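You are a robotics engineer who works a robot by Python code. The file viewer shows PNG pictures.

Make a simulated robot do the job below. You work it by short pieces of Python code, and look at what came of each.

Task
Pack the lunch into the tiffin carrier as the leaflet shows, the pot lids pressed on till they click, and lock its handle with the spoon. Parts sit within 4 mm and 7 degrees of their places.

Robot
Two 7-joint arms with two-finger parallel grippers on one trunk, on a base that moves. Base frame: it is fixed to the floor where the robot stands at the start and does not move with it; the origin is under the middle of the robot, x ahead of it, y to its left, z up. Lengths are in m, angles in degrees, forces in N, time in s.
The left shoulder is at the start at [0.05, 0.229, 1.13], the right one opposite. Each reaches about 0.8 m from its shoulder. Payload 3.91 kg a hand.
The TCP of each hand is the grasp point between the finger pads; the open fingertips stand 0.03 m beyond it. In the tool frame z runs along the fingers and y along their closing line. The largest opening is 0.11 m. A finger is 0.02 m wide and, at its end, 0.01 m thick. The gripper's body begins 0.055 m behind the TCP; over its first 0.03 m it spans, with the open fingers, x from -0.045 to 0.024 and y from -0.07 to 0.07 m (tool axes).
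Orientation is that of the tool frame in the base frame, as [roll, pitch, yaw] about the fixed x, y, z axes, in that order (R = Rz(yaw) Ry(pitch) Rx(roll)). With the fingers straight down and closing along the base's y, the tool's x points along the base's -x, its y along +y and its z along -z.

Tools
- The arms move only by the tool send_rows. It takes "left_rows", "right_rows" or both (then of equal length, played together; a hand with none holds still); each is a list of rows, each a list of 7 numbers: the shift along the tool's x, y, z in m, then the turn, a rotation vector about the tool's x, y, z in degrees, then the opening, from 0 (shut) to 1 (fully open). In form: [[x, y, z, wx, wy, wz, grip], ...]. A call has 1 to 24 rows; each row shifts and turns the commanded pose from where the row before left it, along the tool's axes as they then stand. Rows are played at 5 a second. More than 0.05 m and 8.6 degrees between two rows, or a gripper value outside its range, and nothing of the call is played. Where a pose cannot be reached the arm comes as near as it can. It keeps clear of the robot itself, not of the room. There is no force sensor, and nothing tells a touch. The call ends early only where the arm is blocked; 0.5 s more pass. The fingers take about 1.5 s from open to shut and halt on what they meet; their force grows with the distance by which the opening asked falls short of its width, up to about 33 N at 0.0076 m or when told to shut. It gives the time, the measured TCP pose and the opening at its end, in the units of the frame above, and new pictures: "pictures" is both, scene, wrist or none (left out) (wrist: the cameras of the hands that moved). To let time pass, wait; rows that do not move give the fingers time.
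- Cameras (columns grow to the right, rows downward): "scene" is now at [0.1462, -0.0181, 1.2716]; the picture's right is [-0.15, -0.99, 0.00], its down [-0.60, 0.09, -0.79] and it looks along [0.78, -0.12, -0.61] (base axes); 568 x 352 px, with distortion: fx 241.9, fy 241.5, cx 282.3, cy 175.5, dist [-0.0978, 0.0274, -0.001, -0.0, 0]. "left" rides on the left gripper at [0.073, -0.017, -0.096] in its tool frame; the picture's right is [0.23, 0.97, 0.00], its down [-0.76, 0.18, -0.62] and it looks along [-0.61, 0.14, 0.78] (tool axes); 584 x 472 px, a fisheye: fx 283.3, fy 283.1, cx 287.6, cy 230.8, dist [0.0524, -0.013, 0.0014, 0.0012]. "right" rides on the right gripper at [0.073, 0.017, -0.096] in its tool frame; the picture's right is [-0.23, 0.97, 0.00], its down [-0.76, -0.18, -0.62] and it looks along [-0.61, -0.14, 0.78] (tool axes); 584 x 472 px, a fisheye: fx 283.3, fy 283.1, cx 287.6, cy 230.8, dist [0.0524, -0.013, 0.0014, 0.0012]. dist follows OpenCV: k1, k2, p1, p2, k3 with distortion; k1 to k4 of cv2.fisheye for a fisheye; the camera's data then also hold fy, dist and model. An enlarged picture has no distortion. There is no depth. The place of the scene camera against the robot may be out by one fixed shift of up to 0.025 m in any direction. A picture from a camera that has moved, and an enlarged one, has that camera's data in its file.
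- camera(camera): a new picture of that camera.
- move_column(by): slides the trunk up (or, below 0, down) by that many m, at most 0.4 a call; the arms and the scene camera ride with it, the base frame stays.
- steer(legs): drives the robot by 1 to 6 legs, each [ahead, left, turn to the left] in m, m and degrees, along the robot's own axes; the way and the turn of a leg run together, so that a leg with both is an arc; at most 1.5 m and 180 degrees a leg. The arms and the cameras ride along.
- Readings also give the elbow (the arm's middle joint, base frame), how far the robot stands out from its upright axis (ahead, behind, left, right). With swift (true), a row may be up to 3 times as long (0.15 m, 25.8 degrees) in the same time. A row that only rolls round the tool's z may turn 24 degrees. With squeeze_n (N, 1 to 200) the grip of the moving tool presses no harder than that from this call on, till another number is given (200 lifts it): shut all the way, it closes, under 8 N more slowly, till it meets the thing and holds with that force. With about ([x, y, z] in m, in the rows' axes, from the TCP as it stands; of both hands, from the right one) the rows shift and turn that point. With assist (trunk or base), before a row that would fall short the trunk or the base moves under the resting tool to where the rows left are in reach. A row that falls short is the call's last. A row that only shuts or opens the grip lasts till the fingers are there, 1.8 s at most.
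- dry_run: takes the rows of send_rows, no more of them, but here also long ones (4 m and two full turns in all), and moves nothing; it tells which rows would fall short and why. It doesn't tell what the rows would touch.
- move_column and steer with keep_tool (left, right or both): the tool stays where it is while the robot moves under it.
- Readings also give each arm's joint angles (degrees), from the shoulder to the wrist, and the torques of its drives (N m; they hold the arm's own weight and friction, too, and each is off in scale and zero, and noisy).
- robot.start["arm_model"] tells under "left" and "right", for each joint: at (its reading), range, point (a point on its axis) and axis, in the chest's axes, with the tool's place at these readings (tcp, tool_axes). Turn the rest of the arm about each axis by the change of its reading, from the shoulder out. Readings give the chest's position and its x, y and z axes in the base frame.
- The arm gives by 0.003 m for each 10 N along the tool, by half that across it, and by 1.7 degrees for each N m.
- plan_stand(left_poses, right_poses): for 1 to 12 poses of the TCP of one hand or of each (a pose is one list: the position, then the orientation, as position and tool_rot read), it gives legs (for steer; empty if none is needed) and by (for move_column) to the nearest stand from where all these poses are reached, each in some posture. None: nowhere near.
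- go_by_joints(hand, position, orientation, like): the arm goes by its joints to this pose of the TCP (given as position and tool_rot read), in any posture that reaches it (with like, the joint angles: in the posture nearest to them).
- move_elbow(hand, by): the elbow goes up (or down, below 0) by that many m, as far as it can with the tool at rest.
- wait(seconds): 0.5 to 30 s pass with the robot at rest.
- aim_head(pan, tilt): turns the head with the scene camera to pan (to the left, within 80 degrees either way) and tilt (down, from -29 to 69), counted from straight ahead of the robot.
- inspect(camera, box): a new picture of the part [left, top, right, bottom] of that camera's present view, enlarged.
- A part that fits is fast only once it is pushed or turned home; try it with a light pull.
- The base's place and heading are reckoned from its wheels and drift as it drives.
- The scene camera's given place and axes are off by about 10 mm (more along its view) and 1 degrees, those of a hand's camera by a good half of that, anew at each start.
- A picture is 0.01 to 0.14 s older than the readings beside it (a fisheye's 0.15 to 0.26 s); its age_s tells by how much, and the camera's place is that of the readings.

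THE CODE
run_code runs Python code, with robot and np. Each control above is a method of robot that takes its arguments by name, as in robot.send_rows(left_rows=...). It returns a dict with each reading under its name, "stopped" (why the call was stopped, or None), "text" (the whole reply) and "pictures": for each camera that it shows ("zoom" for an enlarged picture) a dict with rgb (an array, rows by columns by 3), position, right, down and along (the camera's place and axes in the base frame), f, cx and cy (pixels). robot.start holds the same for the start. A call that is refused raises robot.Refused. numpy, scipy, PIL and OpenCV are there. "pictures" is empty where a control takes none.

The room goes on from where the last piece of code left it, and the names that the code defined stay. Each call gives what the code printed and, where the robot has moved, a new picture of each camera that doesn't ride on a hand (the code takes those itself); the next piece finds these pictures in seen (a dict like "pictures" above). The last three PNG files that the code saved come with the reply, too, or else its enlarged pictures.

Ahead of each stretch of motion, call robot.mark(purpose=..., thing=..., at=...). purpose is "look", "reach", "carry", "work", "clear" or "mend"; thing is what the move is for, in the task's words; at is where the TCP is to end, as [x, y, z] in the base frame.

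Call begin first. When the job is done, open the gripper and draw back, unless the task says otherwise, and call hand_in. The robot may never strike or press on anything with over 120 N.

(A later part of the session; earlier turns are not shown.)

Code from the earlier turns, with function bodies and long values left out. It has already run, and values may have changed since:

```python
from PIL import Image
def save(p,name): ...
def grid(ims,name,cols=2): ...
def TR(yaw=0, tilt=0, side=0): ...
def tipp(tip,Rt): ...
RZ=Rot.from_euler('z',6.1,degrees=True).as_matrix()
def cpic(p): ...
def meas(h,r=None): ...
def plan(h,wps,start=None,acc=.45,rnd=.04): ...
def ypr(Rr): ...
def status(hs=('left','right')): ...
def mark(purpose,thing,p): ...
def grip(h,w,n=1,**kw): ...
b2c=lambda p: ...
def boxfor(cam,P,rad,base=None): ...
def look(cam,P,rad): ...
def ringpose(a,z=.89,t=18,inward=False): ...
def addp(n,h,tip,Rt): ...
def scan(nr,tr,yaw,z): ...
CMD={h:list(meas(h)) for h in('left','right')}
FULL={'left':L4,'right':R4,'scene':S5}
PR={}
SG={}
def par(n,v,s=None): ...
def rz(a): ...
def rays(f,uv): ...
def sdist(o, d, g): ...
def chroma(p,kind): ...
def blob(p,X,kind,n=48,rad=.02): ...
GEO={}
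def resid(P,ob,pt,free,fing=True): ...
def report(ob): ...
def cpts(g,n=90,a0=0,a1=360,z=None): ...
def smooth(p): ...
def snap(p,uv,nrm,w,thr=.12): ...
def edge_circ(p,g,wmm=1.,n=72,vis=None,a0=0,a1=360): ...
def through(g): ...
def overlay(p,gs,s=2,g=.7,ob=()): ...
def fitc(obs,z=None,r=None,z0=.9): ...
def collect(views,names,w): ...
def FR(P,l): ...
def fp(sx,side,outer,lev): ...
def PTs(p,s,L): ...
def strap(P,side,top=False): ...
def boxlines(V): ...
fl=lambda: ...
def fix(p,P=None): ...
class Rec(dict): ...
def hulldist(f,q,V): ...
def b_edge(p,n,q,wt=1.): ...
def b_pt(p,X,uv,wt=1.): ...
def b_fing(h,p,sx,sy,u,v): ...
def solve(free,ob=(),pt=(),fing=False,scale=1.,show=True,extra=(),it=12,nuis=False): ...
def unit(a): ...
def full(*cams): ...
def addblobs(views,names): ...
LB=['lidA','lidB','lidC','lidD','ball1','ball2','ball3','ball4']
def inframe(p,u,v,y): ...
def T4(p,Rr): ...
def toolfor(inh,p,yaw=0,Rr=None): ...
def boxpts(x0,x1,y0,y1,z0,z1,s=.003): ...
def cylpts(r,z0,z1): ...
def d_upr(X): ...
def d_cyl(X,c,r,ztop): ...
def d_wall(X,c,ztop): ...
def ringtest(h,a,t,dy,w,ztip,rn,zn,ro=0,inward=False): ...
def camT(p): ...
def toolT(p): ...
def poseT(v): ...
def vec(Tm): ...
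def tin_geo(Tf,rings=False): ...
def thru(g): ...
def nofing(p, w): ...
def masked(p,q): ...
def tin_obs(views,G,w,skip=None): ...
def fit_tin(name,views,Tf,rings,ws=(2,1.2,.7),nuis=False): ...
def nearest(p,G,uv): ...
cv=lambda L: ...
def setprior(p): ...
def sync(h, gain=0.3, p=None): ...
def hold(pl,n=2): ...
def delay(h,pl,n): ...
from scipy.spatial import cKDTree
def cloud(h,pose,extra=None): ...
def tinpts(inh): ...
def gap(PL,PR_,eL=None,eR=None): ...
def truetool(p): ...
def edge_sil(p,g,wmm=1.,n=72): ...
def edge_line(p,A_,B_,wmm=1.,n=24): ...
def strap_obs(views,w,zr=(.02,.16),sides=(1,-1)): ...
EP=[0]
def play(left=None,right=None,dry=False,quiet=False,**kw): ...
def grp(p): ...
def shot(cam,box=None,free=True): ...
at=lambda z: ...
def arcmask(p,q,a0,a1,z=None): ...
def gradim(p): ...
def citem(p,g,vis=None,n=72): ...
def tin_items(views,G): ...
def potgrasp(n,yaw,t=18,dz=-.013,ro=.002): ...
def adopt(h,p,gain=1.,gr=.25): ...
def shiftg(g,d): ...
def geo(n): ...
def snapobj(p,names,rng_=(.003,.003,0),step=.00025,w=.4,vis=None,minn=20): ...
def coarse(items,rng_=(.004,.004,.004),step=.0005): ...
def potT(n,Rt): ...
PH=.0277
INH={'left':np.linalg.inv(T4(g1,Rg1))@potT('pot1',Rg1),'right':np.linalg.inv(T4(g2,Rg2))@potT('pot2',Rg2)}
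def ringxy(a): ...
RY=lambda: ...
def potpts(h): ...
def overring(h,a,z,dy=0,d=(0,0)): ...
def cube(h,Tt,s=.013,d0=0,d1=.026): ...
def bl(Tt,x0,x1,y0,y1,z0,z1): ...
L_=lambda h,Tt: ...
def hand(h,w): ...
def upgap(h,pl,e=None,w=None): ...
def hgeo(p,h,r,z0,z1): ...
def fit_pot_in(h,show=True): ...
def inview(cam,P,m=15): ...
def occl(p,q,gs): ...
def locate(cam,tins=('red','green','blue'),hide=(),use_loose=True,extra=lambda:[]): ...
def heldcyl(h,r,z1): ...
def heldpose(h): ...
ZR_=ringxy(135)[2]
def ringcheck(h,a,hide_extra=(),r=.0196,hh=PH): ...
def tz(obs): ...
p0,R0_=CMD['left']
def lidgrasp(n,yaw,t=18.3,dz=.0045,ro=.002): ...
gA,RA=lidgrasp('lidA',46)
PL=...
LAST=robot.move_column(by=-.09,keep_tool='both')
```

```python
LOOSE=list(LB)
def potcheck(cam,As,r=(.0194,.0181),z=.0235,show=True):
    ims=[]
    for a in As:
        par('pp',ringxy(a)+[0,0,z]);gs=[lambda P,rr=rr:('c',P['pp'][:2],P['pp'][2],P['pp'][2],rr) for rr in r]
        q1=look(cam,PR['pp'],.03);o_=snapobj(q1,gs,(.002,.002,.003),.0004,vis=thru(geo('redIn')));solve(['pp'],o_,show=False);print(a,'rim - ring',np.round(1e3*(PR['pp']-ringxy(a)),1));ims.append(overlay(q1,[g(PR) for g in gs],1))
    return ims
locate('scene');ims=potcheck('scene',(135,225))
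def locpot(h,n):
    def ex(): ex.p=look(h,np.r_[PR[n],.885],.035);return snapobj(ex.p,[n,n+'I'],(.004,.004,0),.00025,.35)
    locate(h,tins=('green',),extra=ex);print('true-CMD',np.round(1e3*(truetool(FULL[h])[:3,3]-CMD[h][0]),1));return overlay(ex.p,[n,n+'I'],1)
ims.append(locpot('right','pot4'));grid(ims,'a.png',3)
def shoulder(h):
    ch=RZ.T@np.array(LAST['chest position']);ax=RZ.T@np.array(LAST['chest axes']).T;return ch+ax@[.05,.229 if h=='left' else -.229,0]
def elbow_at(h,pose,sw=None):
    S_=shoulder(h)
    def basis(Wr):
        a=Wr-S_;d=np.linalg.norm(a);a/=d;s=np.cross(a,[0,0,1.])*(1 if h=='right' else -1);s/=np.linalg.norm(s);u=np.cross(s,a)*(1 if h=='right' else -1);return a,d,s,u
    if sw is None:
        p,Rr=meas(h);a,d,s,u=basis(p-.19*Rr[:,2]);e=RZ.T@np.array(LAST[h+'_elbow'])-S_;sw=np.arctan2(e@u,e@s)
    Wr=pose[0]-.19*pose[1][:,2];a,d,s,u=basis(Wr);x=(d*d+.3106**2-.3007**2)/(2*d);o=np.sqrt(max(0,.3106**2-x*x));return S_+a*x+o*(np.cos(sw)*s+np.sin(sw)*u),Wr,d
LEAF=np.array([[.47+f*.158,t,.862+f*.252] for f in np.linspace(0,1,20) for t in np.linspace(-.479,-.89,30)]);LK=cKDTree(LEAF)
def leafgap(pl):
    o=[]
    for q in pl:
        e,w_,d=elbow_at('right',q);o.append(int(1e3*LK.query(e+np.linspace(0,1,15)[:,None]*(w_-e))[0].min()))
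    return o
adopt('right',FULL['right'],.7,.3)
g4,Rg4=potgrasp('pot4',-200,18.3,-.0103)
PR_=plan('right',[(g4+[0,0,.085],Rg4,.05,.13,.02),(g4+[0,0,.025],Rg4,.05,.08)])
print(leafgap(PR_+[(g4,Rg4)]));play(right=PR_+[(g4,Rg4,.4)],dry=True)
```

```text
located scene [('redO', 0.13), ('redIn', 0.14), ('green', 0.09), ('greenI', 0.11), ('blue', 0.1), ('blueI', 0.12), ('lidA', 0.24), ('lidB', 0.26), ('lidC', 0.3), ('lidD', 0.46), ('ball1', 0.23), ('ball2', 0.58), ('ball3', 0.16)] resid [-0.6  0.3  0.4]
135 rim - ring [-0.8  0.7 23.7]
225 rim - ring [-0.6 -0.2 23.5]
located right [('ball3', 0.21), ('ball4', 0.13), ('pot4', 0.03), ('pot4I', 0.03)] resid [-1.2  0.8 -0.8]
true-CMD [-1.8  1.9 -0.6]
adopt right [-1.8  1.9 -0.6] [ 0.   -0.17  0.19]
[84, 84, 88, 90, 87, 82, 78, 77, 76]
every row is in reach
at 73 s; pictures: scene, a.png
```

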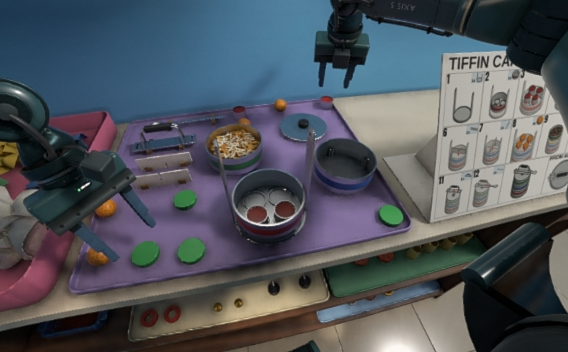

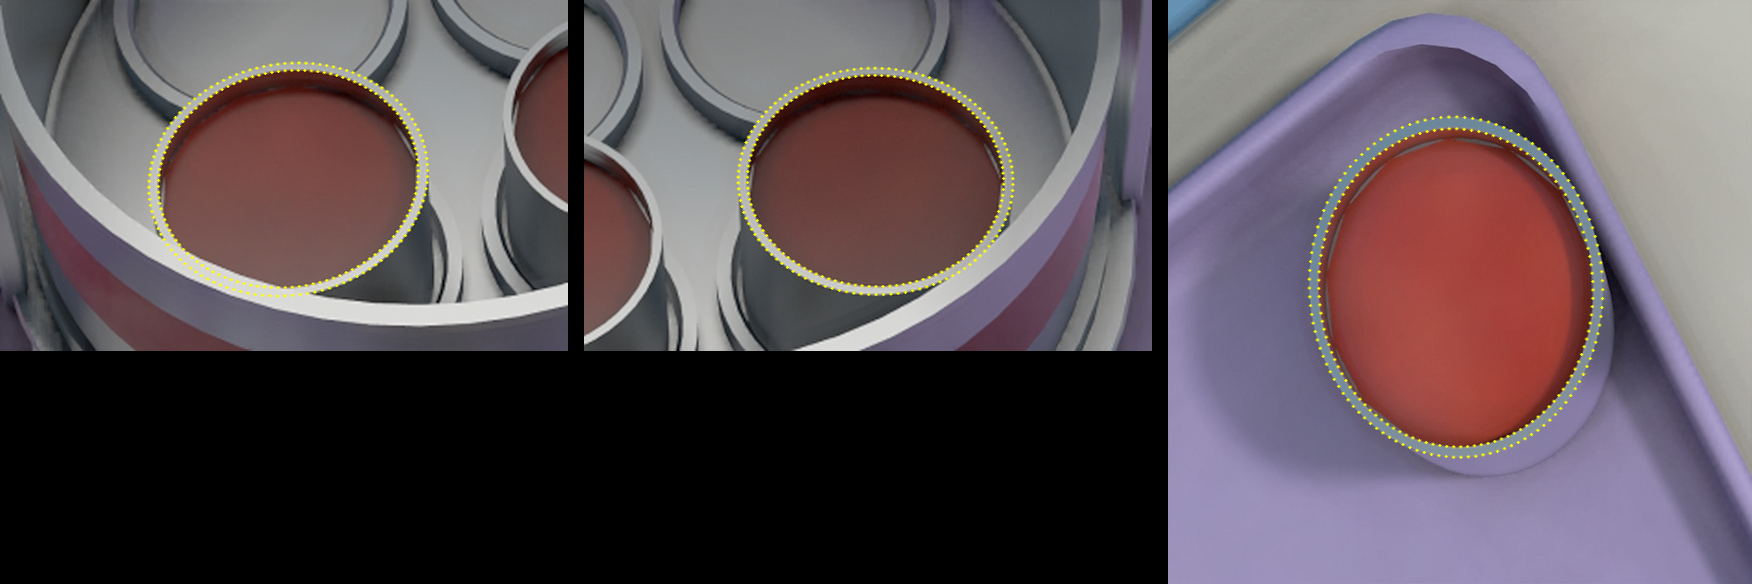

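```python
mark('reach','chutney pot',g4)
play(right=hold(PR_))
im=locpot('right','pot4');grid([im,FULL['right']['rgb']],'a.png')
```

```text
["right joints allow a turn about the tool's z of: [130.0, -200.0]"]
right [ 0.8904 -0.395   0.9407] [160.3 -18.2   0. ] err mm [-0.3  0.8  3.2] deg [0.03 0.09 0.3 ] open 0.0514 q [90.1, 35.9, -102.2, 33.9, -89.9, 67.9, 33.7] elb [ 0.5384 -0.4139  1.1508]
located right [('ball3', 0.69), ('pot4', 0.05), ('pot4I', 0.13)] resid [-0.4  0.6  0.6]
true-CMD [-0.7  1.   1.9]
at 75 s; pictures: scene, a.png
```

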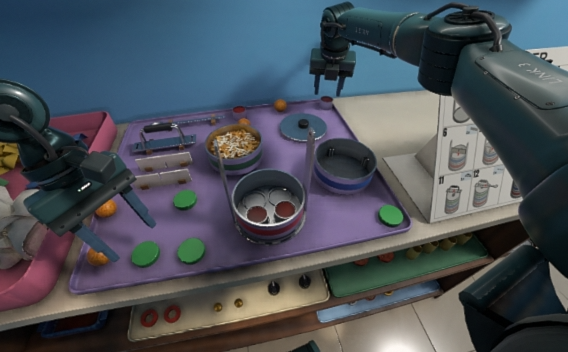

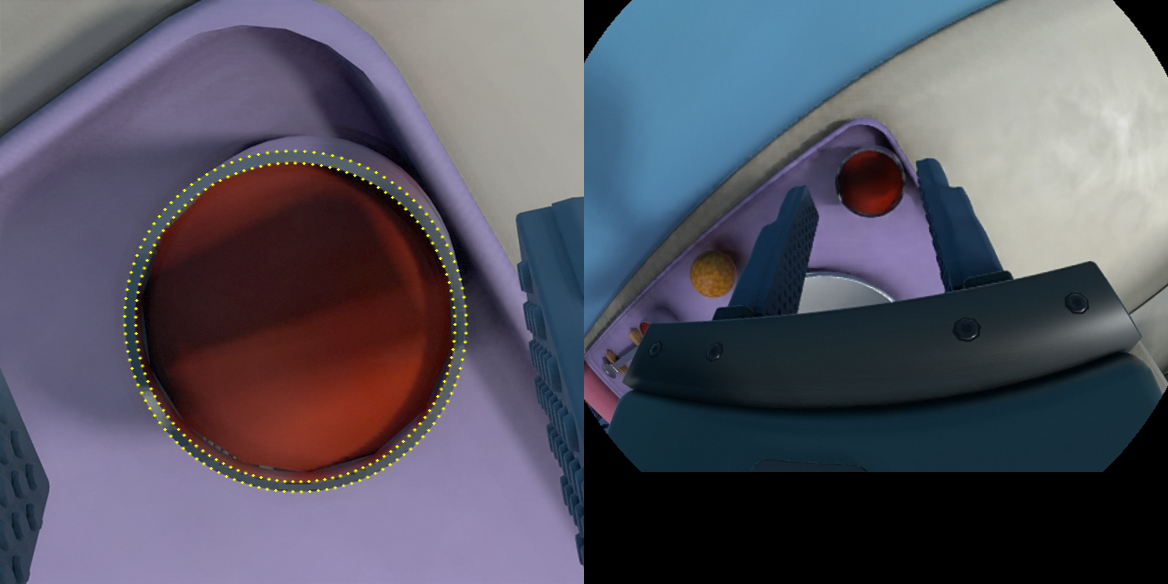

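```python
adopt('right',FULL['right'],.8,.3)
play(right=plan('right',[(g4,Rg4,.047,.05)]),quiet=True);grip('right',0)
INH['right']=np.linalg.inv(T4(g4,Rg4))@potT('pot4',Rg4)
hi=overring('right',315,.982,-1)
PR_=plan('right',[(g4+[-.004,0,.105],Rg4,0,.12,.03),(np.array([.80,-.27,1.035]),TR(-205,-18.3),0,.2),(np.array([.65,-.185,hi[0][2]+.003]),TR(-220,-18.3),0,.2),(*hi,0,.12)])
print(leafgap(PR_),upgap('right',PR_,potpts('right')));lo=plan('right',[(*overring('right',315,.877,-1),0,.08)],start=hi);print(upgap('right',lo),leafgap(lo));play(right=PR_+lo,dry=True)
```

```text
adopt right [-0.7  1.   1.9] [0.04 0.04 0.16]
["right joints allow a turn about the tool's z of: [140.0, -200.0]"]
["right joints allow a turn about the tool's z of: [140.0, -200.0]"]
right [ 0.8904 -0.3971  0.9142] [160.21 -18.4   -0.27] err mm [-0.3 -1.3  1.7] deg [-0.3   0.    0.21] open 0.0376 q [87.3, 35.3, -102.1, 32.6, -90.0, 65.2, 33.5] elb [ 0.5372 -0.412   1.1395]
[77, 80, 87, 97, 105, 114, 124, 136, 145, 153, 159, 164, 167, 168, 169, 170, 170] [262, 269, 275, 281, 277, 255, 224, 195, 166, 134, 102, 67, 45, 39, 28, 13, 12]
[12, 11, 8, 6, 6, 6, 6] [164, 157, 150, 143, 137, 131, 127]
every row is in reach
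at 77 s; pictures: scene
```

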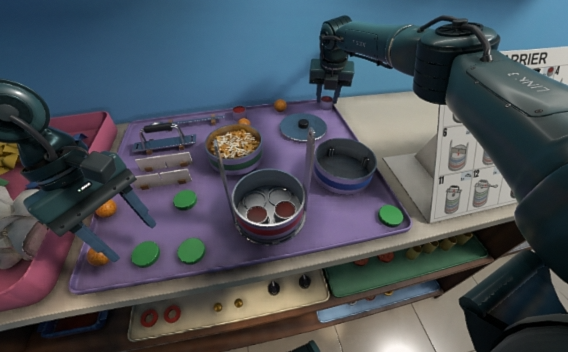

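```python
mark('carry','chutney pot',overring('right',315,.877,-1)[0])
play(right=hold(PR_))
full('right');im=fit_pot_in('right');ps,ob=locate('right',hide=[heldcyl('right',.02,PH)])
Tt=heldpose('right');print('pot - ring',1e3*(Tt[:3,3]-ringxy(315)),'true-CMD',1e3*(truetool(FULL['right'])[:3,3]-CMD['right'][0]))
grid([im,overlay(ps[0][0],ps[0][1]+['rr0','rr1','rr2','rr3'],1,ob=ob)],'a.png')
```

```text
["right joints allow a turn about the tool's z of: [30.0, -300.0]"]
right [ 0.5722 -0.1847  1.0269] [134.43 -18.4    0.09] err mm [-0.   1.6 -0.8] deg [-0.01 -0.14  0.12] open 0.0376 q [111.0, 40.4, -103.4, 120.1, -88.6, 96.1, 136.6] elb [ 0.5164 -0.4422  1.2406]
in hand right [-0.3 -0.5 -0.9] [-0.3 -0.4] res 0.13
located right [('redO', 0.57), ('redIn', 0.44), ('green', 0.11), ('greenI', 0.15), ('blue', 0.11), ('blueI', 0.16), ('lidD', 0.82), ('ball4', 0.29)] resid [ 0.7  0.2 -0.2]
pot - ring [ 1.6391  0.5554 98.2473] true-CMD [ 0.8734  0.5982 -1.3696]
at 81 s; pictures: scene, a.png
```

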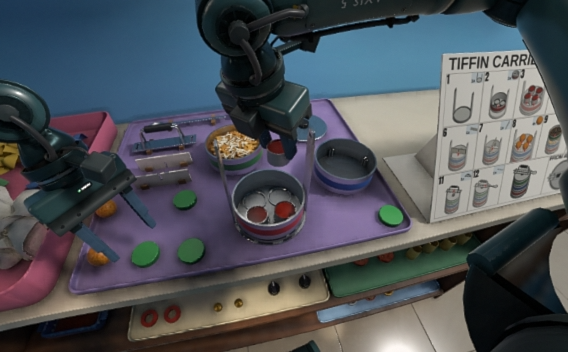

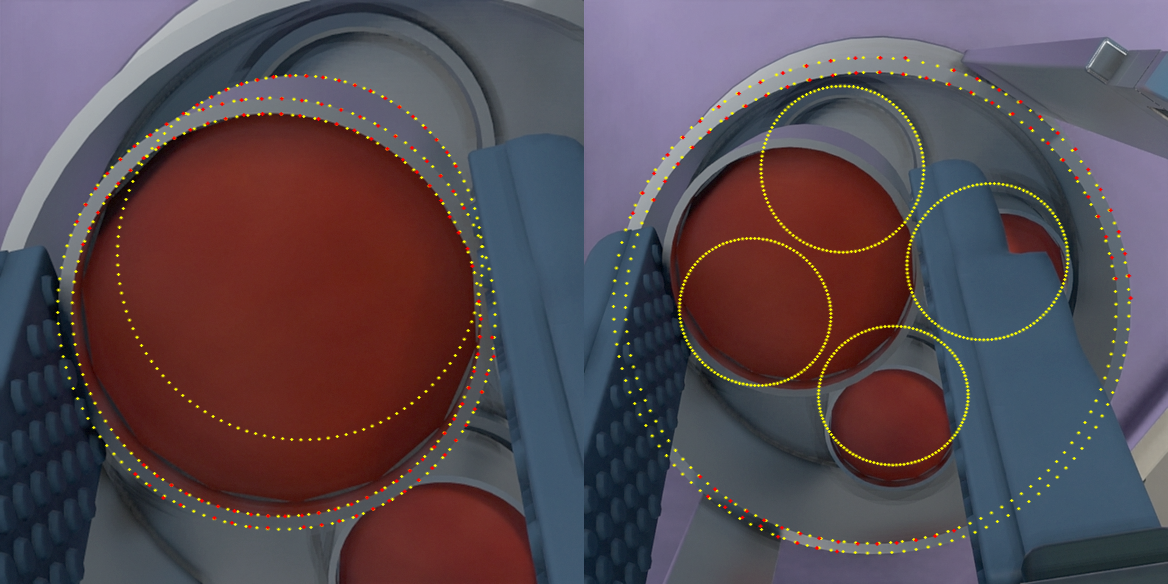

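```python
adopt('right',FULL['right'],.6,.3)
play(right=hold(plan('right',[(*overring('right',315,.972,-1),0,.04,.003),(*overring('right',315,ZR_+.005,-1),0,.07)])))
ringcheck('right',315)
```

```text
adopt right [ 0.9  0.6 -1.4] [-0.18 -0.2   0.03]
["right joints allow a turn about the tool's z of: [30.0, -310.0]"]
right [ 0.5702 -0.1863  0.9327] [134.44 -18.7   -0.45] err mm [-1.4 -0.5 -0.3] deg [-0.07  0.11  0.13] open 0.0376 q [100.2, 38.9, -109.9, 120.5, -101.5, 89.2, 141.4] elb [ 0.532  -0.4299  1.1898]
located right [('redO', 0.12), ('redIn', 0.12)] resid [0.3 0.3 0.6]
held - ring [-0.5 -0.2  5.5] [  0.0313   0.1477 134.3939] true-CMD [-0.6 -0.1  0.6]
at 83 s; pictures: scene, a.png
```

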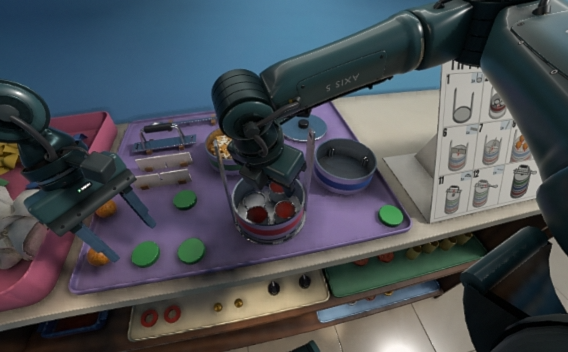

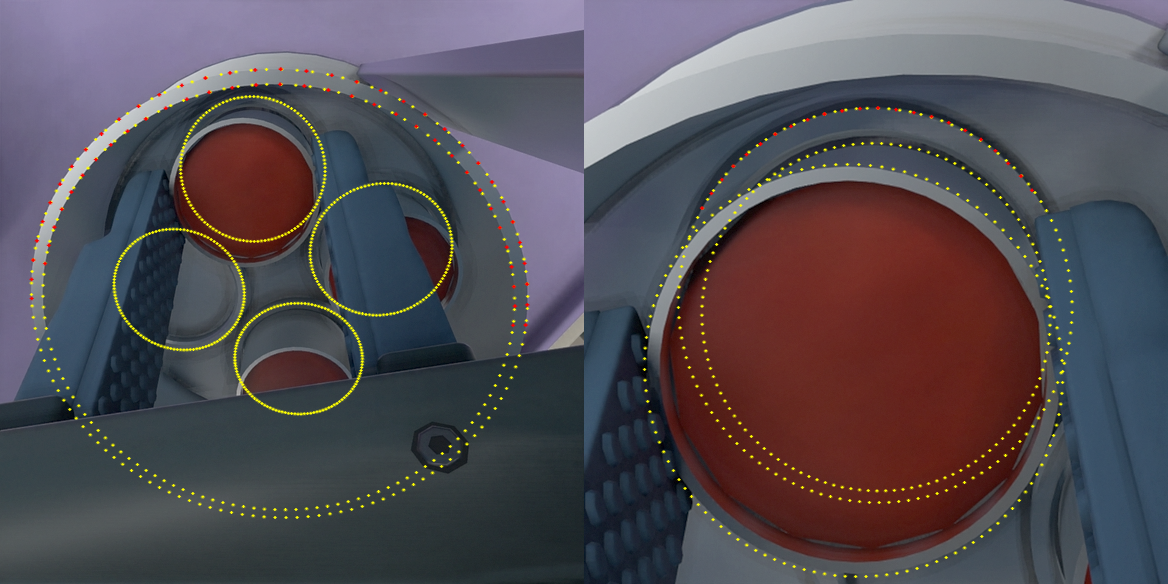

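```python
adopt('right',FULL['right'],.9,0)
play(right=hold(plan('right',[(*overring('right',315,ZR_+.003,-1),0,.012,.001),(*overring('right',315,ZR_-.0052,-1),0,.02)])))
im=fit_pot_in('right');ringcheck('right',315)
assert heldpose('right')[2,3]-ZR_<-.003
p0,R0_=CMD['right'];mark('clear','chutney pot',p0+[0,0,.105]);grip('right',.0445,quiet=True)
g3,Rg3=potgrasp('pot3',-164,19.3,-.0115)
PR_=plan('right',[(p0+[0,0,.105],R0_,None,.1,.012),(np.array([.66,-.175,1.03]),TR(-212,-18.5),.05,.22),(g3+[-.035,-.008,.075],Rg3,.05,.22,.03),(g3+[0,0,.028],Rg3,.049,.1)])
print(upgap('right',PR_),leafgap(PR_));play(right=PR_+[(g3,Rg3,.4)],dry=True)
```

```text
adopt right [-0.6 -0.1  0.6] [-0.13 -0.08  0.08]
["right joints allow a turn about the tool's z of: [30.0, -310.0]"]
right [ 0.5706 -0.1859  0.9245] [134.47 -18.6   -0.36] err mm [-1.  -0.   1.7] deg [0.06 0.11 0.16] open 0.0376 q [99.9, 38.5, -111.5, 120.0, -102.6, 87.6, 141.7] elb [ 0.5333 -0.4263  1.1895]
in hand right [ 0.1  0.  -0.1] [ 0.1 -0.2] res 0.13
located right [('redO', 0.12), ('redIn', 0.12)] resid [0.4 0.1 0.6]
held - ring [ 0.6  0.3 -4.5] [  0.0038  -0.1609 134.4442] true-CMD [0.6 0.3 0.8]
["right joints allow a turn about the tool's z of: [30.0, -310.0]"]
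[7, 7, 9, 10, 10, 11, 33, 52, 77, 106, 128, 152, 178, 202, 214, 221, 227, 231] [136, 144, 153, 162, 171, 176, 173, 170, 166, 161, 157, 155, 156, 161, 168, 177, 191, 206]
every row is in reach
at 85 s; pictures: scene, a.png
```

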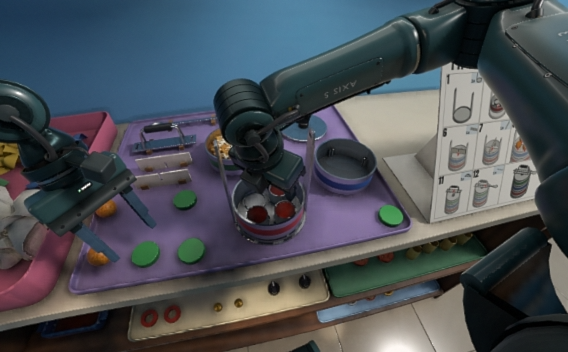

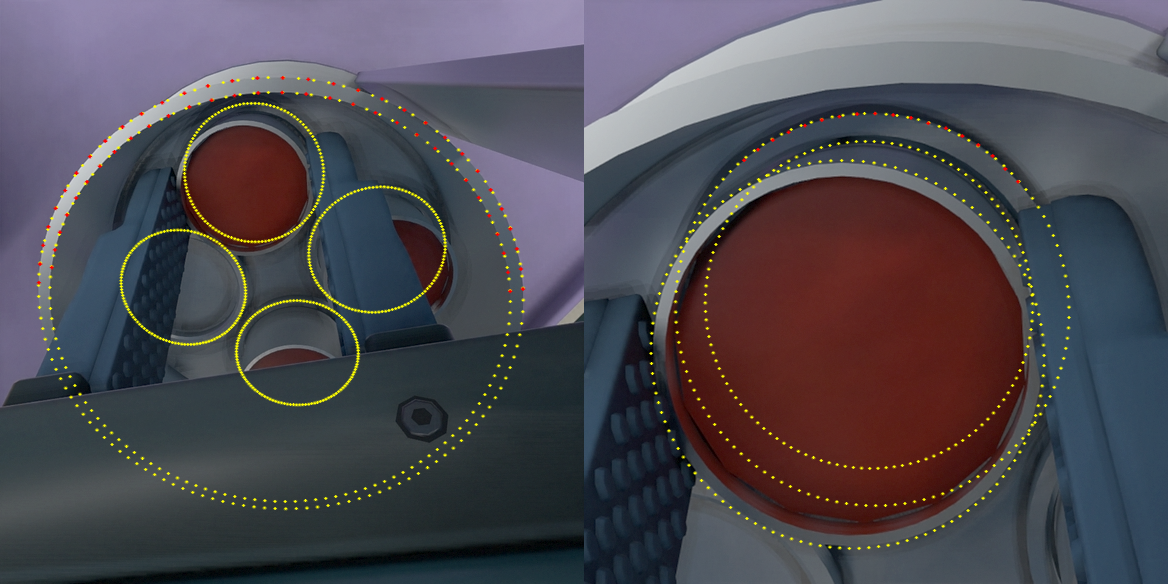

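```python
def armgap(h,pl):
    o=[];tops=FR(PR,[[x,s*.068,z] for s in(1,-1) for x in(-.01,.01) for z in(.183,.16)])
    for q in pl:
        e,w_,d=elbow_at(h,q);f=np.linspace(0,1,25)[:,None];X=np.vstack([e+f*(w_-e),e+f*(shoulder(h)-e)]);o.append(int(1e3*cKDTree(tops).query(X)[0].min()))
    return o
print(armgap('right',PR_+[(g3,Rg3)]),elbow_at('right',(g3,Rg3)))
assert min(armgap('right',PR_))>85
mark('reach','chutney pot',g3)
play(right=hold(PR_))
im=locpot('right','pot3');grid([im,FULL['right']['rgb']],'a.png');print(armgap('right',[(g3,Rg3)]))
full('scene');save(shot('scene',[230,20,460,220]),'b.png')
```

```text
[80, 97, 115, 134, 153, 163, 165, 168, 167, 165, 166, 166, 165, 161, 151, 138, 121, 107, 89] (array([ 0.5531, -0.2831,  1.135 ]), array([ 0.8229, -0.1582,  1.0904]), np.float64(0.6029014347698956))
Traceback (most recent call last):
  File "code88", line 7, in <module>
    assert min(armgap('right',PR_))>85
           ^^^^^^^^^^^^^^^^^^^^^^^^^^^
AssertionError
at 85 s; pictures: none, as the robot has not moved
```

```python
mark('reach','chutney pot',g3)
play(right=hold(PR_))
im=locpot('right','pot3');grid([im,FULL['right']['rgb']],'a.png');print(armgap('right',[(g3,Rg3)]))
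full('scene');save(shot('scene',[230,20,460,220]),'b.png')
```

```text
["right joints allow a turn about the tool's z of: [160.0, -180.0]"]
right [ 0.8848 -0.1405  0.9383] [-163.67  -19.1     0.09] err mm [ 1.5  0.4 -0.8] deg [0.04 0.22 0.33] open 0.0491 q [87.6, 10.5, -96.5, 24.4, -88.8, 66.3, 12.7] elb [ 0.5503 -0.2776  1.1407]
located right [('ball3', 0.51), ('ball4', 0.79), ('pot3', 0.17), ('pot3I', 0.22)] resid [-0.1  1.4 -0.6]
true-CMD [ 0.9  1.7 -1.3]
[82]
at 90 s; pictures: scene, a.png, b.png
```

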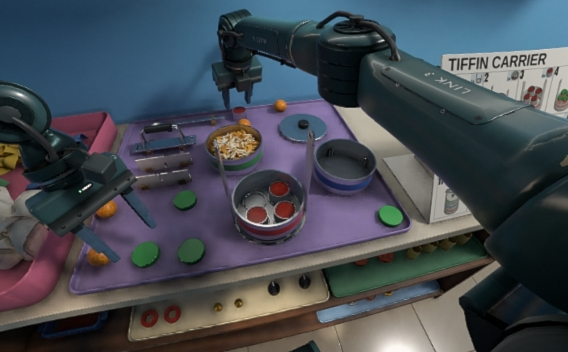

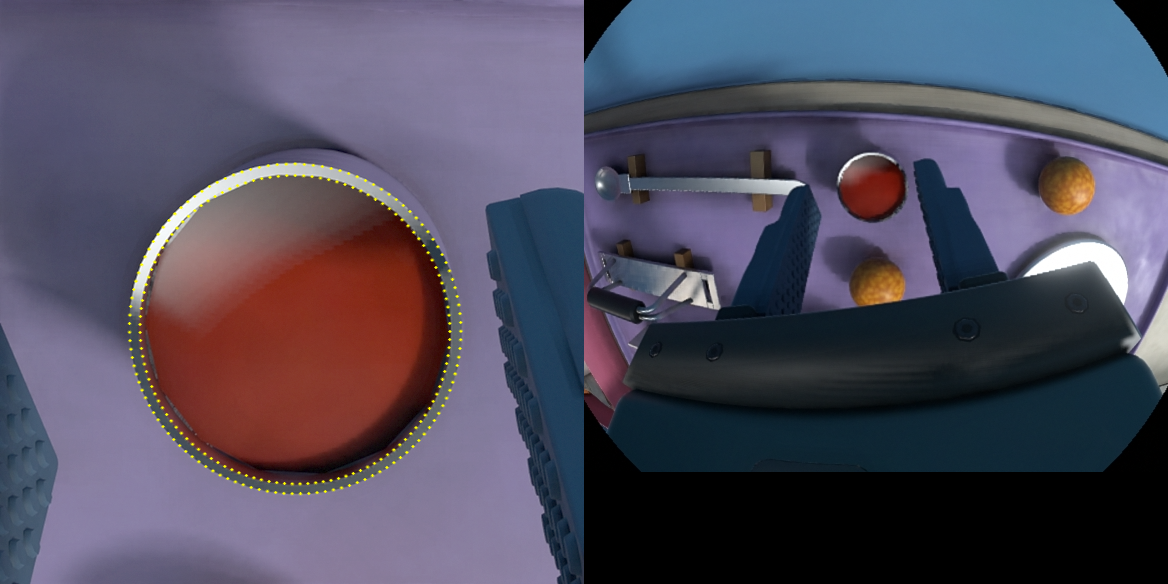

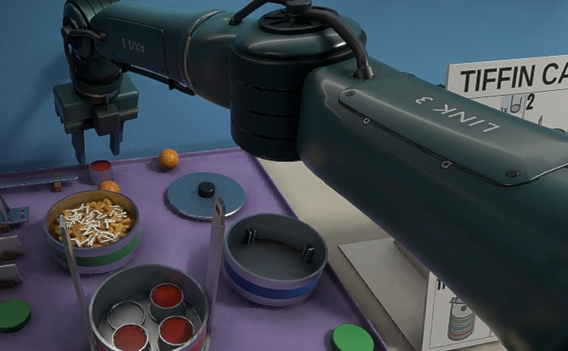

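```python
SP1=shot('right',[5,135,230,235]);SP2=shot('right',[5,145,75,215]);SP3=shot('right',[155,140,235,220]);HD1=shot('right',[0,225,145,335])
adopt('right',FULL['right'],.85,.3)
play(right=plan('right',[(g3,Rg3,.046,.05)]),quiet=True);grip('right',0)
INH['right']=np.linalg.inv(T4(g3,Rg3))@potT('pot3',Rg3)
hi=overring('right',45,.982,2)
PR_=plan('right',[(g3+[-.012,-.003,.085],Rg3,0,.12,.03),(np.array([.76,-.15,1.03]),TR(-152,-19.3),0,.2),(np.array([.64,-.155,hi[0][2]+.003]),hi[1],0,.2),(*hi,0,.12)])
lo=plan('right',[(*overring('right',45,.877,2),0,.08)],start=hi);print(armgap('right',PR_),upgap('right',PR_,potpts('right')),upgap('right',lo))
assert min(upgap('right',PR_,potpts('right')))>7
mark('carry','chutney pot',overring('right',45,.877,2)[0])
play(right=hold(PR_))
full('right');im=fit_pot_in('right');ps,ob=locate('right',hide=[heldcyl('right',.02,PH)])
Tt=heldpose('right');print('pot - ring',1e3*(Tt[:3,3]-ringxy(45)),'true-CMD',1e3*(truetool(FULL['right'])[:3,3]-CMD['right'][0]))
grid([im,overlay(ps[0][0],ps[0][1]+['rr0','rr1','rr2','rr3'],1,ob=ob)],'a.png')
```

```text
adopt right [ 0.9  1.7 -1.3] [0.01 0.08 0.04]
["right joints allow a turn about the tool's z of: [160.0, -180.0]"]
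["right joints allow a turn about the tool's z of: [160.0, -180.0]"]
right [ 0.8838 -0.1414  0.9129] [-163.7  -19.1   -0. ] err mm [ 0.5 -0.5  1.8] deg [-0.06  0.19  0.3 ] open 0.0373 q [85.1, 10.5, -96.6, 23.8, -89.1, 63.8, 12.3] elb [ 0.5497 -0.2756  1.1298]
[96, 112, 128, 143, 160, 172, 177, 175, 168, 162, 159, 158, 157, 158] [225, 229, 232, 230, 214, 182, 149, 113, 79, 56, 45, 29, 14, 12] [12, 11, 9, 7, 7, 7, 6]
["right joints allow a turn about the tool's z of: [130.0, -210.0]"]
right [ 0.5717 -0.1476  1.0275] [-132.4  -19.3    0. ] err mm [-0.1  0.4  1.2] deg [0.   0.   0.29] open 0.0373 q [104.7, 51.8, -96.2, 125.6, -92.2, 74.5, 41.6] elb [ 0.4945 -0.4928  1.2092]
in hand right [-0.4 -0.4 -0.4] [-0.1 -0. ] res 0.14
located right [('redO', 0.46), ('redIn', 0.52), ('green', 0.29), ('greenI', 0.28), ('blue', 0.11), ('blueI', 0.15), ('lidA', 0.59), ('lidB', 0.84), ('lidC', 0.44)] resid [ 0.5 -0.7  0.7]
pot - ring [  0.2616   0.436  101.3381] true-CMD [ 0.2122 -0.1973  1.2117]
at 95 s; pictures: scene, a.png
```

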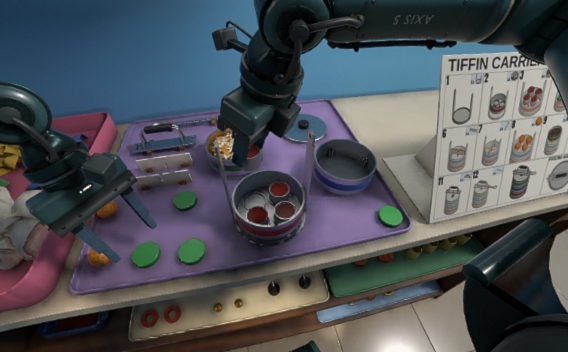

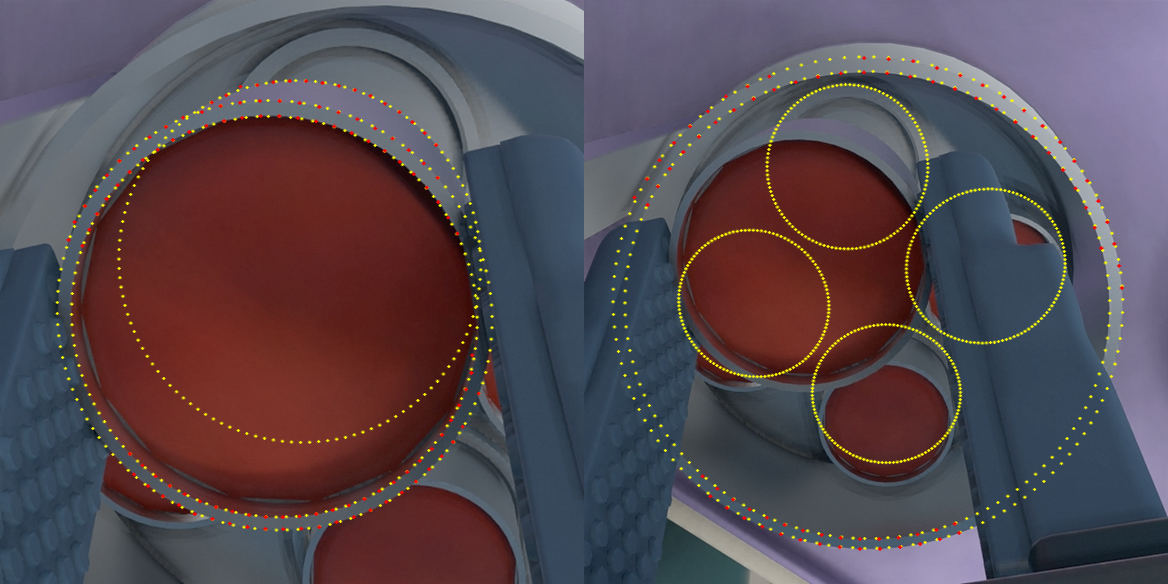

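```python
adopt('right',FULL['right'],.6,.3)
play(right=hold(plan('right',[(*overring('right',45,.972,1),0,.04,.003),(*overring('right',45,ZR_+.005,1),0,.07)])))
ringcheck('right',45)
e=heldpose('right')[:3,3]-ringxy(45);assert np.hypot(*e[:2])<.003 and e[2]<.008
adopt('right',FULL['right'],.9,0)
play(right=hold(plan('right',[(*overring('right',45,ZR_+.003,1),0,.012,.001),(*overring('right',45,ZR_-.0052,1),0,.02)])))
im=fit_pot_in('right');ringcheck('right',45)
```

```text
adopt right [ 0.2 -0.2  1.2] [ 0.08 -0.14  0.1 ]
["right joints allow a turn about the tool's z of: [130.0, -230.0]"]
right [ 0.5722 -0.1488  0.9307] [-133.4  -19.4    0. ] err mm [ 0.6 -0.4 -0.5] deg [0.12 0.05 0.29] open 0.0373 q [94.8, 51.3, -104.7, 125.8, -108.0, 65.5, 46.1] elb [ 0.503  -0.487   1.1649]
located right [('redO', 0.12), ('redIn', 0.12)] resid [ 1.7 -1.4 -0. ]
held - ring [ 2.1 -2.3  4.4] [  -0.1152    0.0177 -133.4563] true-CMD [ 2.2 -2.4 -0.5]
Traceback (most recent call last):
  File "code91", line 4, in <module>
    e=heldpose('right')[:3,3]-ringxy(45);assert np.hypot(*e[:2])<.003 and e[2]<.008
                                                ^^^^^^^^^^^^^^^^^^^^^^^^^^^^^^^^^^^
AssertionError
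at 97 s; pictures: scene, a.png
```

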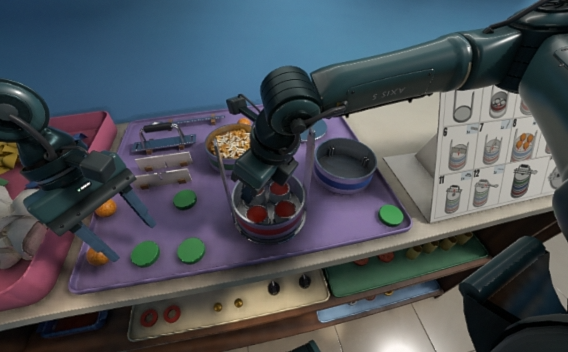

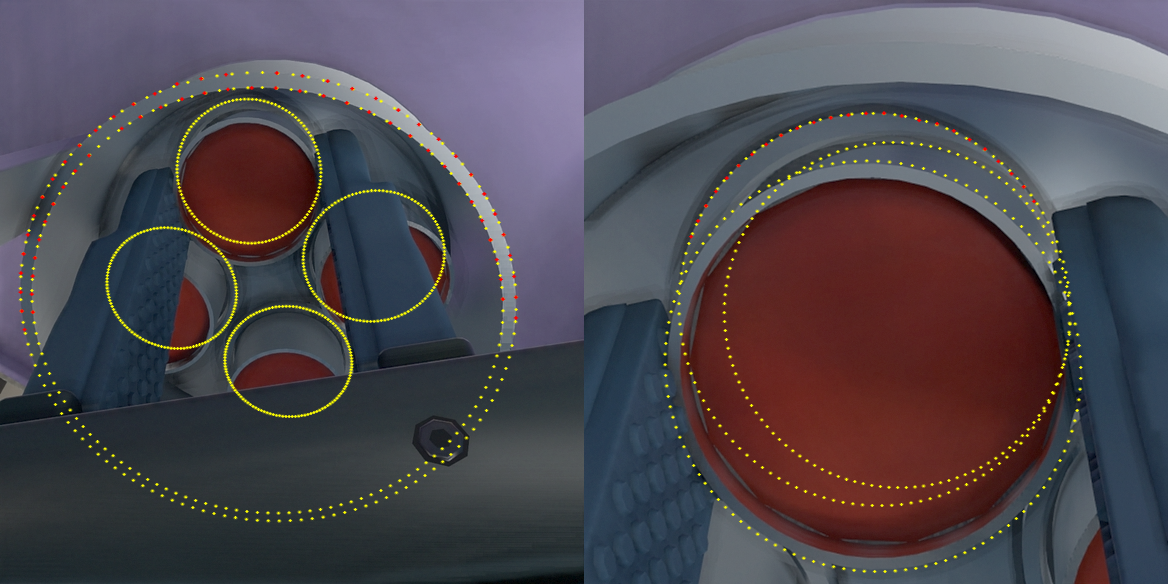

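```python
def framecheck(cam='scene',tins=('blue',),zr=(.07,.16),top='red',arc=(115,245),sides=(1,-1),upd=True):
    ps,lm=locate(cam,tins=tins);old=PR['fr'].copy();SG['fr']=(old.copy(),np.array([.004,.004,.0002,.03]))
    p=look(cam,FR(PR,[0,0,.09]),.125);p2=look(cam,FR(PR,[0,0,.02]),.08)
    for w in(2,1,.6):
        ofl=[(p2,'flange',arcmask(p2,edge_sil(p2,GEO['flange'](PR),w),*arc))]+strap_obs([p],w,zr,sides);rs=solve(['fr'],[o for o in ofl if len(o[2])]+lm,nuis=True,show=False)
    print('frame',PR['fr'][:2],np.degrees(PR['fr'][3]),'moved',np.round(1e3*(PR['fr']-old)[:2],1),np.round(np.degrees(PR['fr'][3]-old[3]),2))
    im=overlay(p,fl()+['redO'],2,ob=ofl)
    if not upd: PR['fr']=old
    return im
Image.fromarray(framecheck()).save('a.png');print(PR['redT'])
```

```text
located scene [('blue', 0.06), ('blueI', 0.07), ('lidA', 0.25), ('lidB', 0.28), ('lidC', 0.21), ('lidD', 0.54), ('ball1', 0.26), ('ball2', 0.6)] resid [-1.  -0.1  0.3]
frame [ 0.553  -0.1676] 0.1932415953979939 moved [ 1.  -0.2] -0.43
[ 0.5526 -0.167   0.8709 -0.0008 -0.0005  0.0055]
at 97 s; pictures: a.png
```

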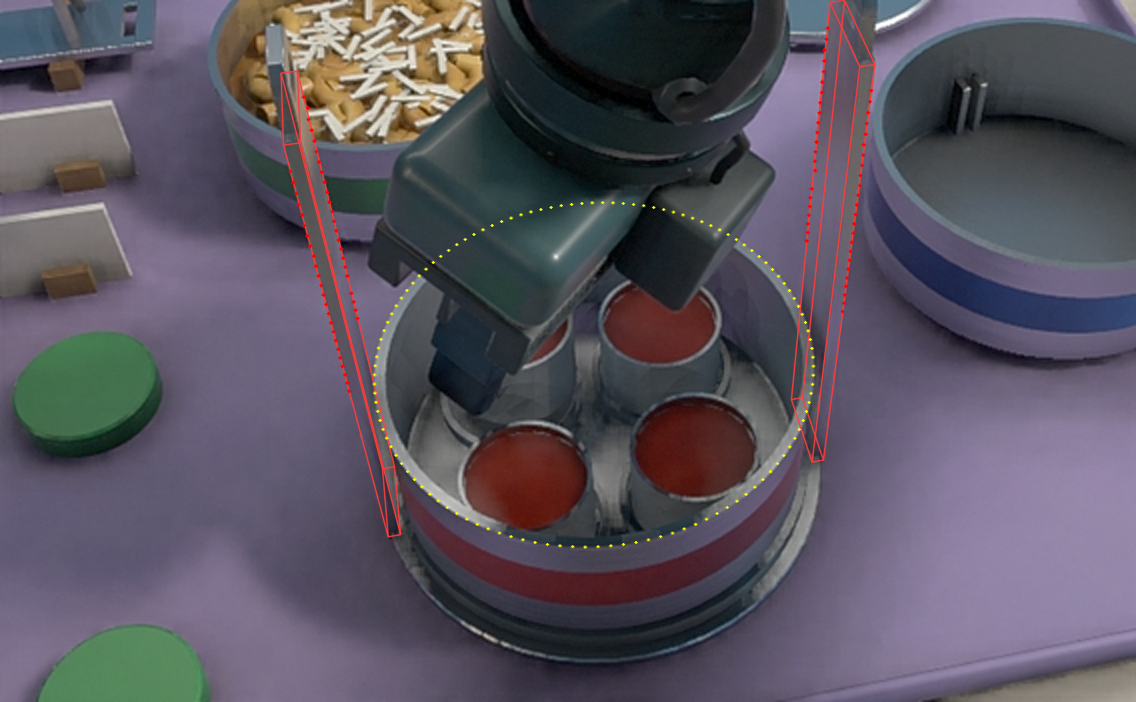

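```python
adopt('right',FULL['right'],.85,0)
play(right=hold(plan('right',[(*overring('right',45,ZR_+.002,1),0,.012)]),3))
ringcheck('right',45)
e=heldpose('right')[:3,3]-ringxy(45);assert np.hypot(*e[:2])<.0016
adopt('right',FULL['right'],.8,0)
play(right=hold(plan('right',[(*overring('right',45,ZR_-.0052,1),0,.02)])))
im=fit_pot_in('right');ringcheck('right',45)
```

```text
adopt right [ 2.2 -2.4 -0.5] [0.09 0.07 0.23]
["right joints allow a turn about the tool's z of: [130.0, -230.0]"]
right [ 0.5701 -0.1478  0.9292] [-133.5  -19.3   -0. ] err mm [-1.5  0.6  1. ] deg [0.05 0.12 0.19] open 0.0373 q [94.6, 50.9, -104.7, 126.0, -108.4, 65.5, 46.9] elb [ 0.505  -0.4878  1.1648]
located right [('redO', 0.1), ('redIn', 0.09)] resid [ 0.6 -0.3  0.2]
held - ring [-0.2 -0.1  2.9] [  -0.1569    0.1091 -133.4364] true-CMD [-0.2 -0.3  0.9]
adopt right [-0.2 -0.3  0.9] [0.19 0.04 0.25]
["right joints allow a turn about the tool's z of: [130.0, -230.0]"]
right [ 0.5702 -0.1477  0.9227] [-133.37  -19.3     0.09] err mm [-1.4  0.7  1.7] deg [0.11 0.19 0.32] open 0.0373 q [93.5, 50.8, -105.1, 125.7, -109.8, 64.9, 47.1] elb [ 0.5044 -0.488   1.1619]
in hand right [ 0.2  0.1 -0.1] [ 0.3 -0.5] res 0.17
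located right [('redO', 0.14), ('redIn', 0.14)] resid [ 0.8 -0.4  0.2]
held - ring [-0.1 -0.3 -4.6] [   0.1997   -0.374  -133.4305] true-CMD [-0.1 -0.2  0.7]
at 99 s; pictures: scene, a.png
```

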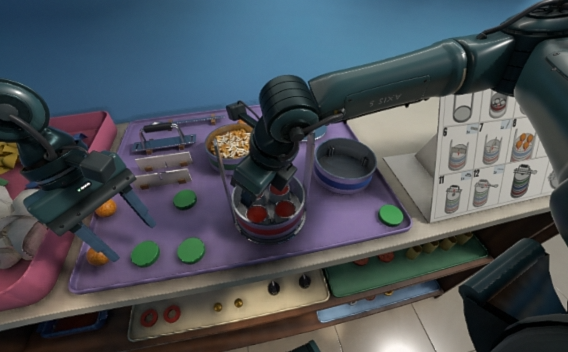

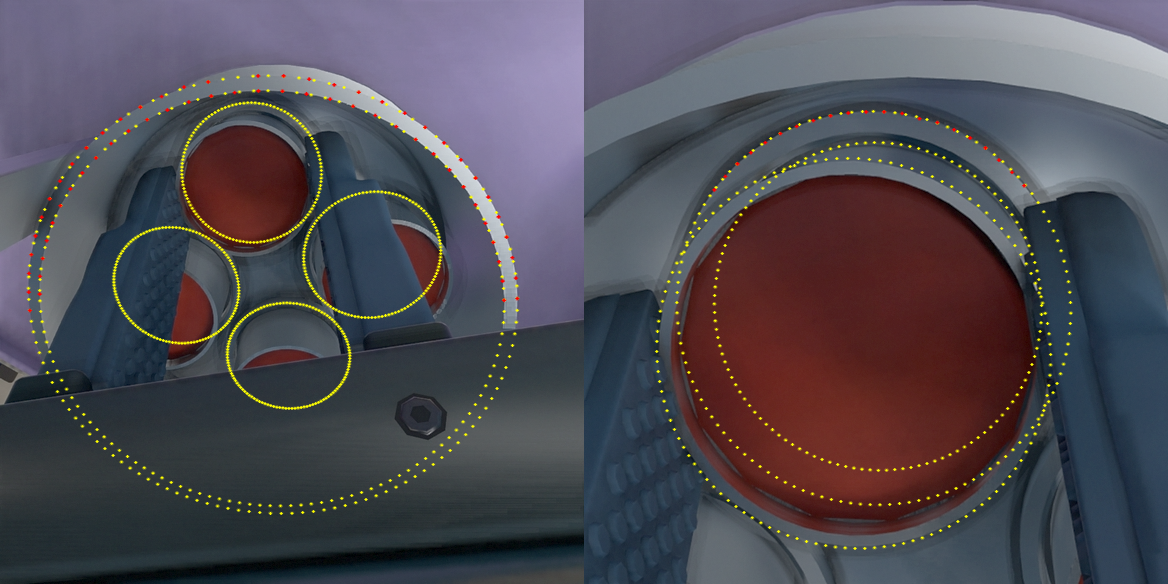

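```python
p0,R0_=CMD['right'];mark('clear','chutney pot',p0+[0,0,.105]);grip('right',.0445,quiet=True)
PR_=plan('right',[(p0+[0,0,.107],R0_,None,.1,.012),(np.array([.64,-.17,1.04]),R0_,.05,.2,.025),(np.array([.645,-.28,1.045]),TR(-135,-19),.055,.22),(np.array([.54,-.375,1.02]),TR(-135,-19),.055,.2)])
def leafhand(pl): return [int(1e3*LK.query(cloud('right',q))[0].min()) for q in pl]
print(upgap('right',PR_),leafgap(PR_),leafhand(PR_));assert min(upgap('right',PR_))>3 and min(leafgap(PR_))>80
play(right=PR_)
mark('reach','pot lids',gA)
LAST=robot.move_column(by=.085,keep_tool='both');EP[0]+=1;print(LAST['stopped'],LAST['chest position']);status()
grid(full('left','right'),'a.png');full('scene')
locate('scene');ims=potcheck('scene',(45,135,225,315));grid(ims,'b.png')
```

```text
["right joints allow a turn about the tool's z of: [130.0, -230.0]"]
[7, 7, 9, 9, 9, 11, 32, 42, 43, 35, 40, 45, 68, 88, 97] [133, 140, 148, 155, 163, 169, 168, 166, 166, 164, 162, 163, 163, 165, 168] [252, 252, 253, 254, 256, 254, 241, 223, 183, 141, 108, 86, 67, 57, 55]
["right joints allow a turn about the tool's z of: [160.0, -170.0]"]
right [ 0.538  -0.373   1.0193] [-134.83  -19.     -0.09] err mm [-2.   2.  -0.7] deg [-0.07 -0.07  0.17] open 0.0547 q [106.7, 100.7, -94.4, 134.5, -84.8, 81.8, 3.1] elb [ 0.2835 -0.6262  1.1401]
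None [0.15, -0.0918, 1.2395]
left [0.506  0.0607 0.9485] [ 46.23 -18.4    0.09] err mm [-3.3 -1.2 -1.3] deg [-0.14  0.    0.23] open 0.058 q [89.7, 29.2, -109.7, 98.2, -73.7, 67.6, -85.2] elb [0.3726 0.3265 1.2339]
right [ 0.5375 -0.374   1.0184] [-134.83  -19.     -0.09] err mm [-2.5  1.  -1.6] deg [-0.07 -0.07  0.17] open 0.0547 q [99.3, 101.3, -107.9, 134.4, -98.4, 66.1, 2.7] elb [ 0.277  -0.6231  1.2245]
located scene [('redO', 0.12), ('redIn', 0.13), ('green', 0.06), ('greenI', 0.08), ('blue', 0.07), ('blueI', 0.09), ('lidA', 0.18), ('lidB', 0.22), ('lidC', 0.16), ('lidD', 0.49), ('ball1', 0.2), ('ball3', 0.11), ('ball4', 0.18)] resid [-0.8  0.3  0. ]
45 rim - ring [-1.  -0.1 24.1]
135 rim - ring [-0.4  0.6 23.4]
225 rim - ring [-0.5 -0.3 23.7]
315 rim - ring [-0.3  0.3 23.9]
at 105 s; pictures: scene, a.png, b.png
```

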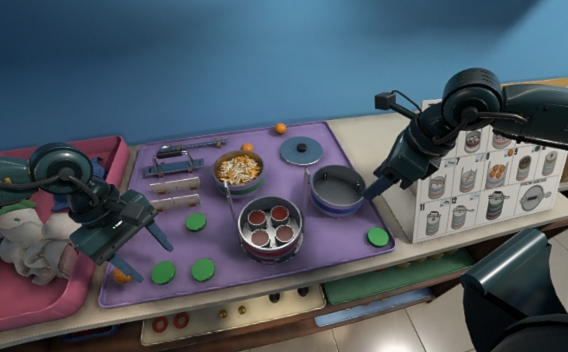

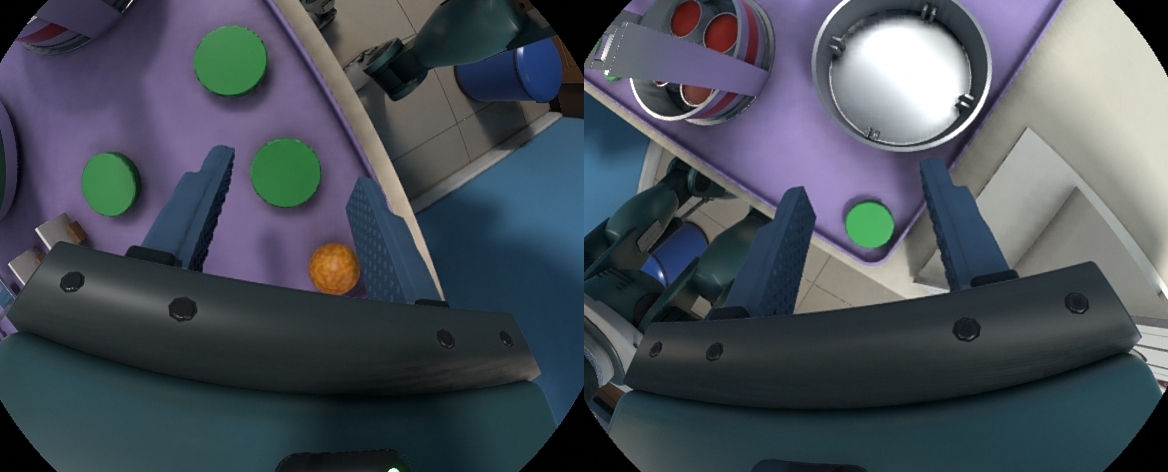

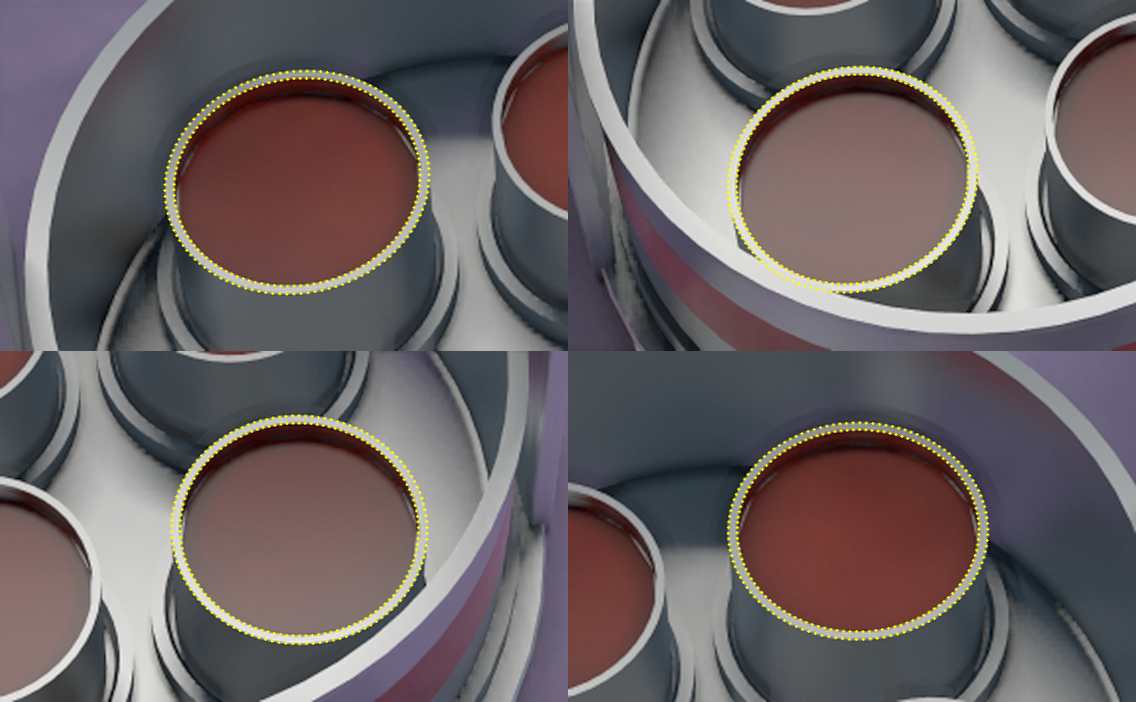

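```python
POFF={45:np.array([-.0004,-.0002,0]),135:np.array([.0001,.0005,0]),225:np.array([0,-.0004,0]),315:np.array([.0003,.0002,0])}
potxy=lambda a:ringxy(a)+POFF[a]+[0,0,.0237]
locate('left',tins=());print(1e3*(truetool(FULL['left'])[:3,3]-CMD['left'][0]));locate('right',tins=('blue','red'));print(1e3*(truetool(FULL['right'])[:3,3]-CMD['right'][0]))
K1=look('left',np.r_[PR['lidA'],.872],.03);K2=look('right',np.r_[PR['lidD'],.872]+[-.008,-.008,0],.05);K3=look('scene',np.r_[PR['lidD'],.872],.05);K4=look('scene',np.r_[PR['lidC'],.872],.03)
def sq(z,d,c=PR['lidD']): return np.array([[c[0]+.05,c[1]-d,z],[c[0]-d,c[1]-d,z],[c[0]-d,c[1]+.05,z]])
grid([overlay(K1,['lidA'],1),overlay(K2,['lidD',sq(.8668,.03),sq(.876,.03)],1),overlay(K3,['lidD',sq(.8668,.03),sq(.876,.03)],1),overlay(K4,['lidC'],1)],'a.png')
```

```text
located left [('lidA', 0.51), ('lidB', 0.36), ('lidC', 0.46), ('ball1', 0.56)] resid [-0.6 -0.1 -1.1]
[-2.0979 -0.6085 -1.7256]
located right [('blue', 0.13), ('blueI', 0.19), ('redO', 0.16), ('redIn', 0.11), ('lidD', 0.76)] resid [-0.6  0.4 -1.4]
[-1.4942  1.0197 -3.0122]
at 105 s; pictures: a.png
```

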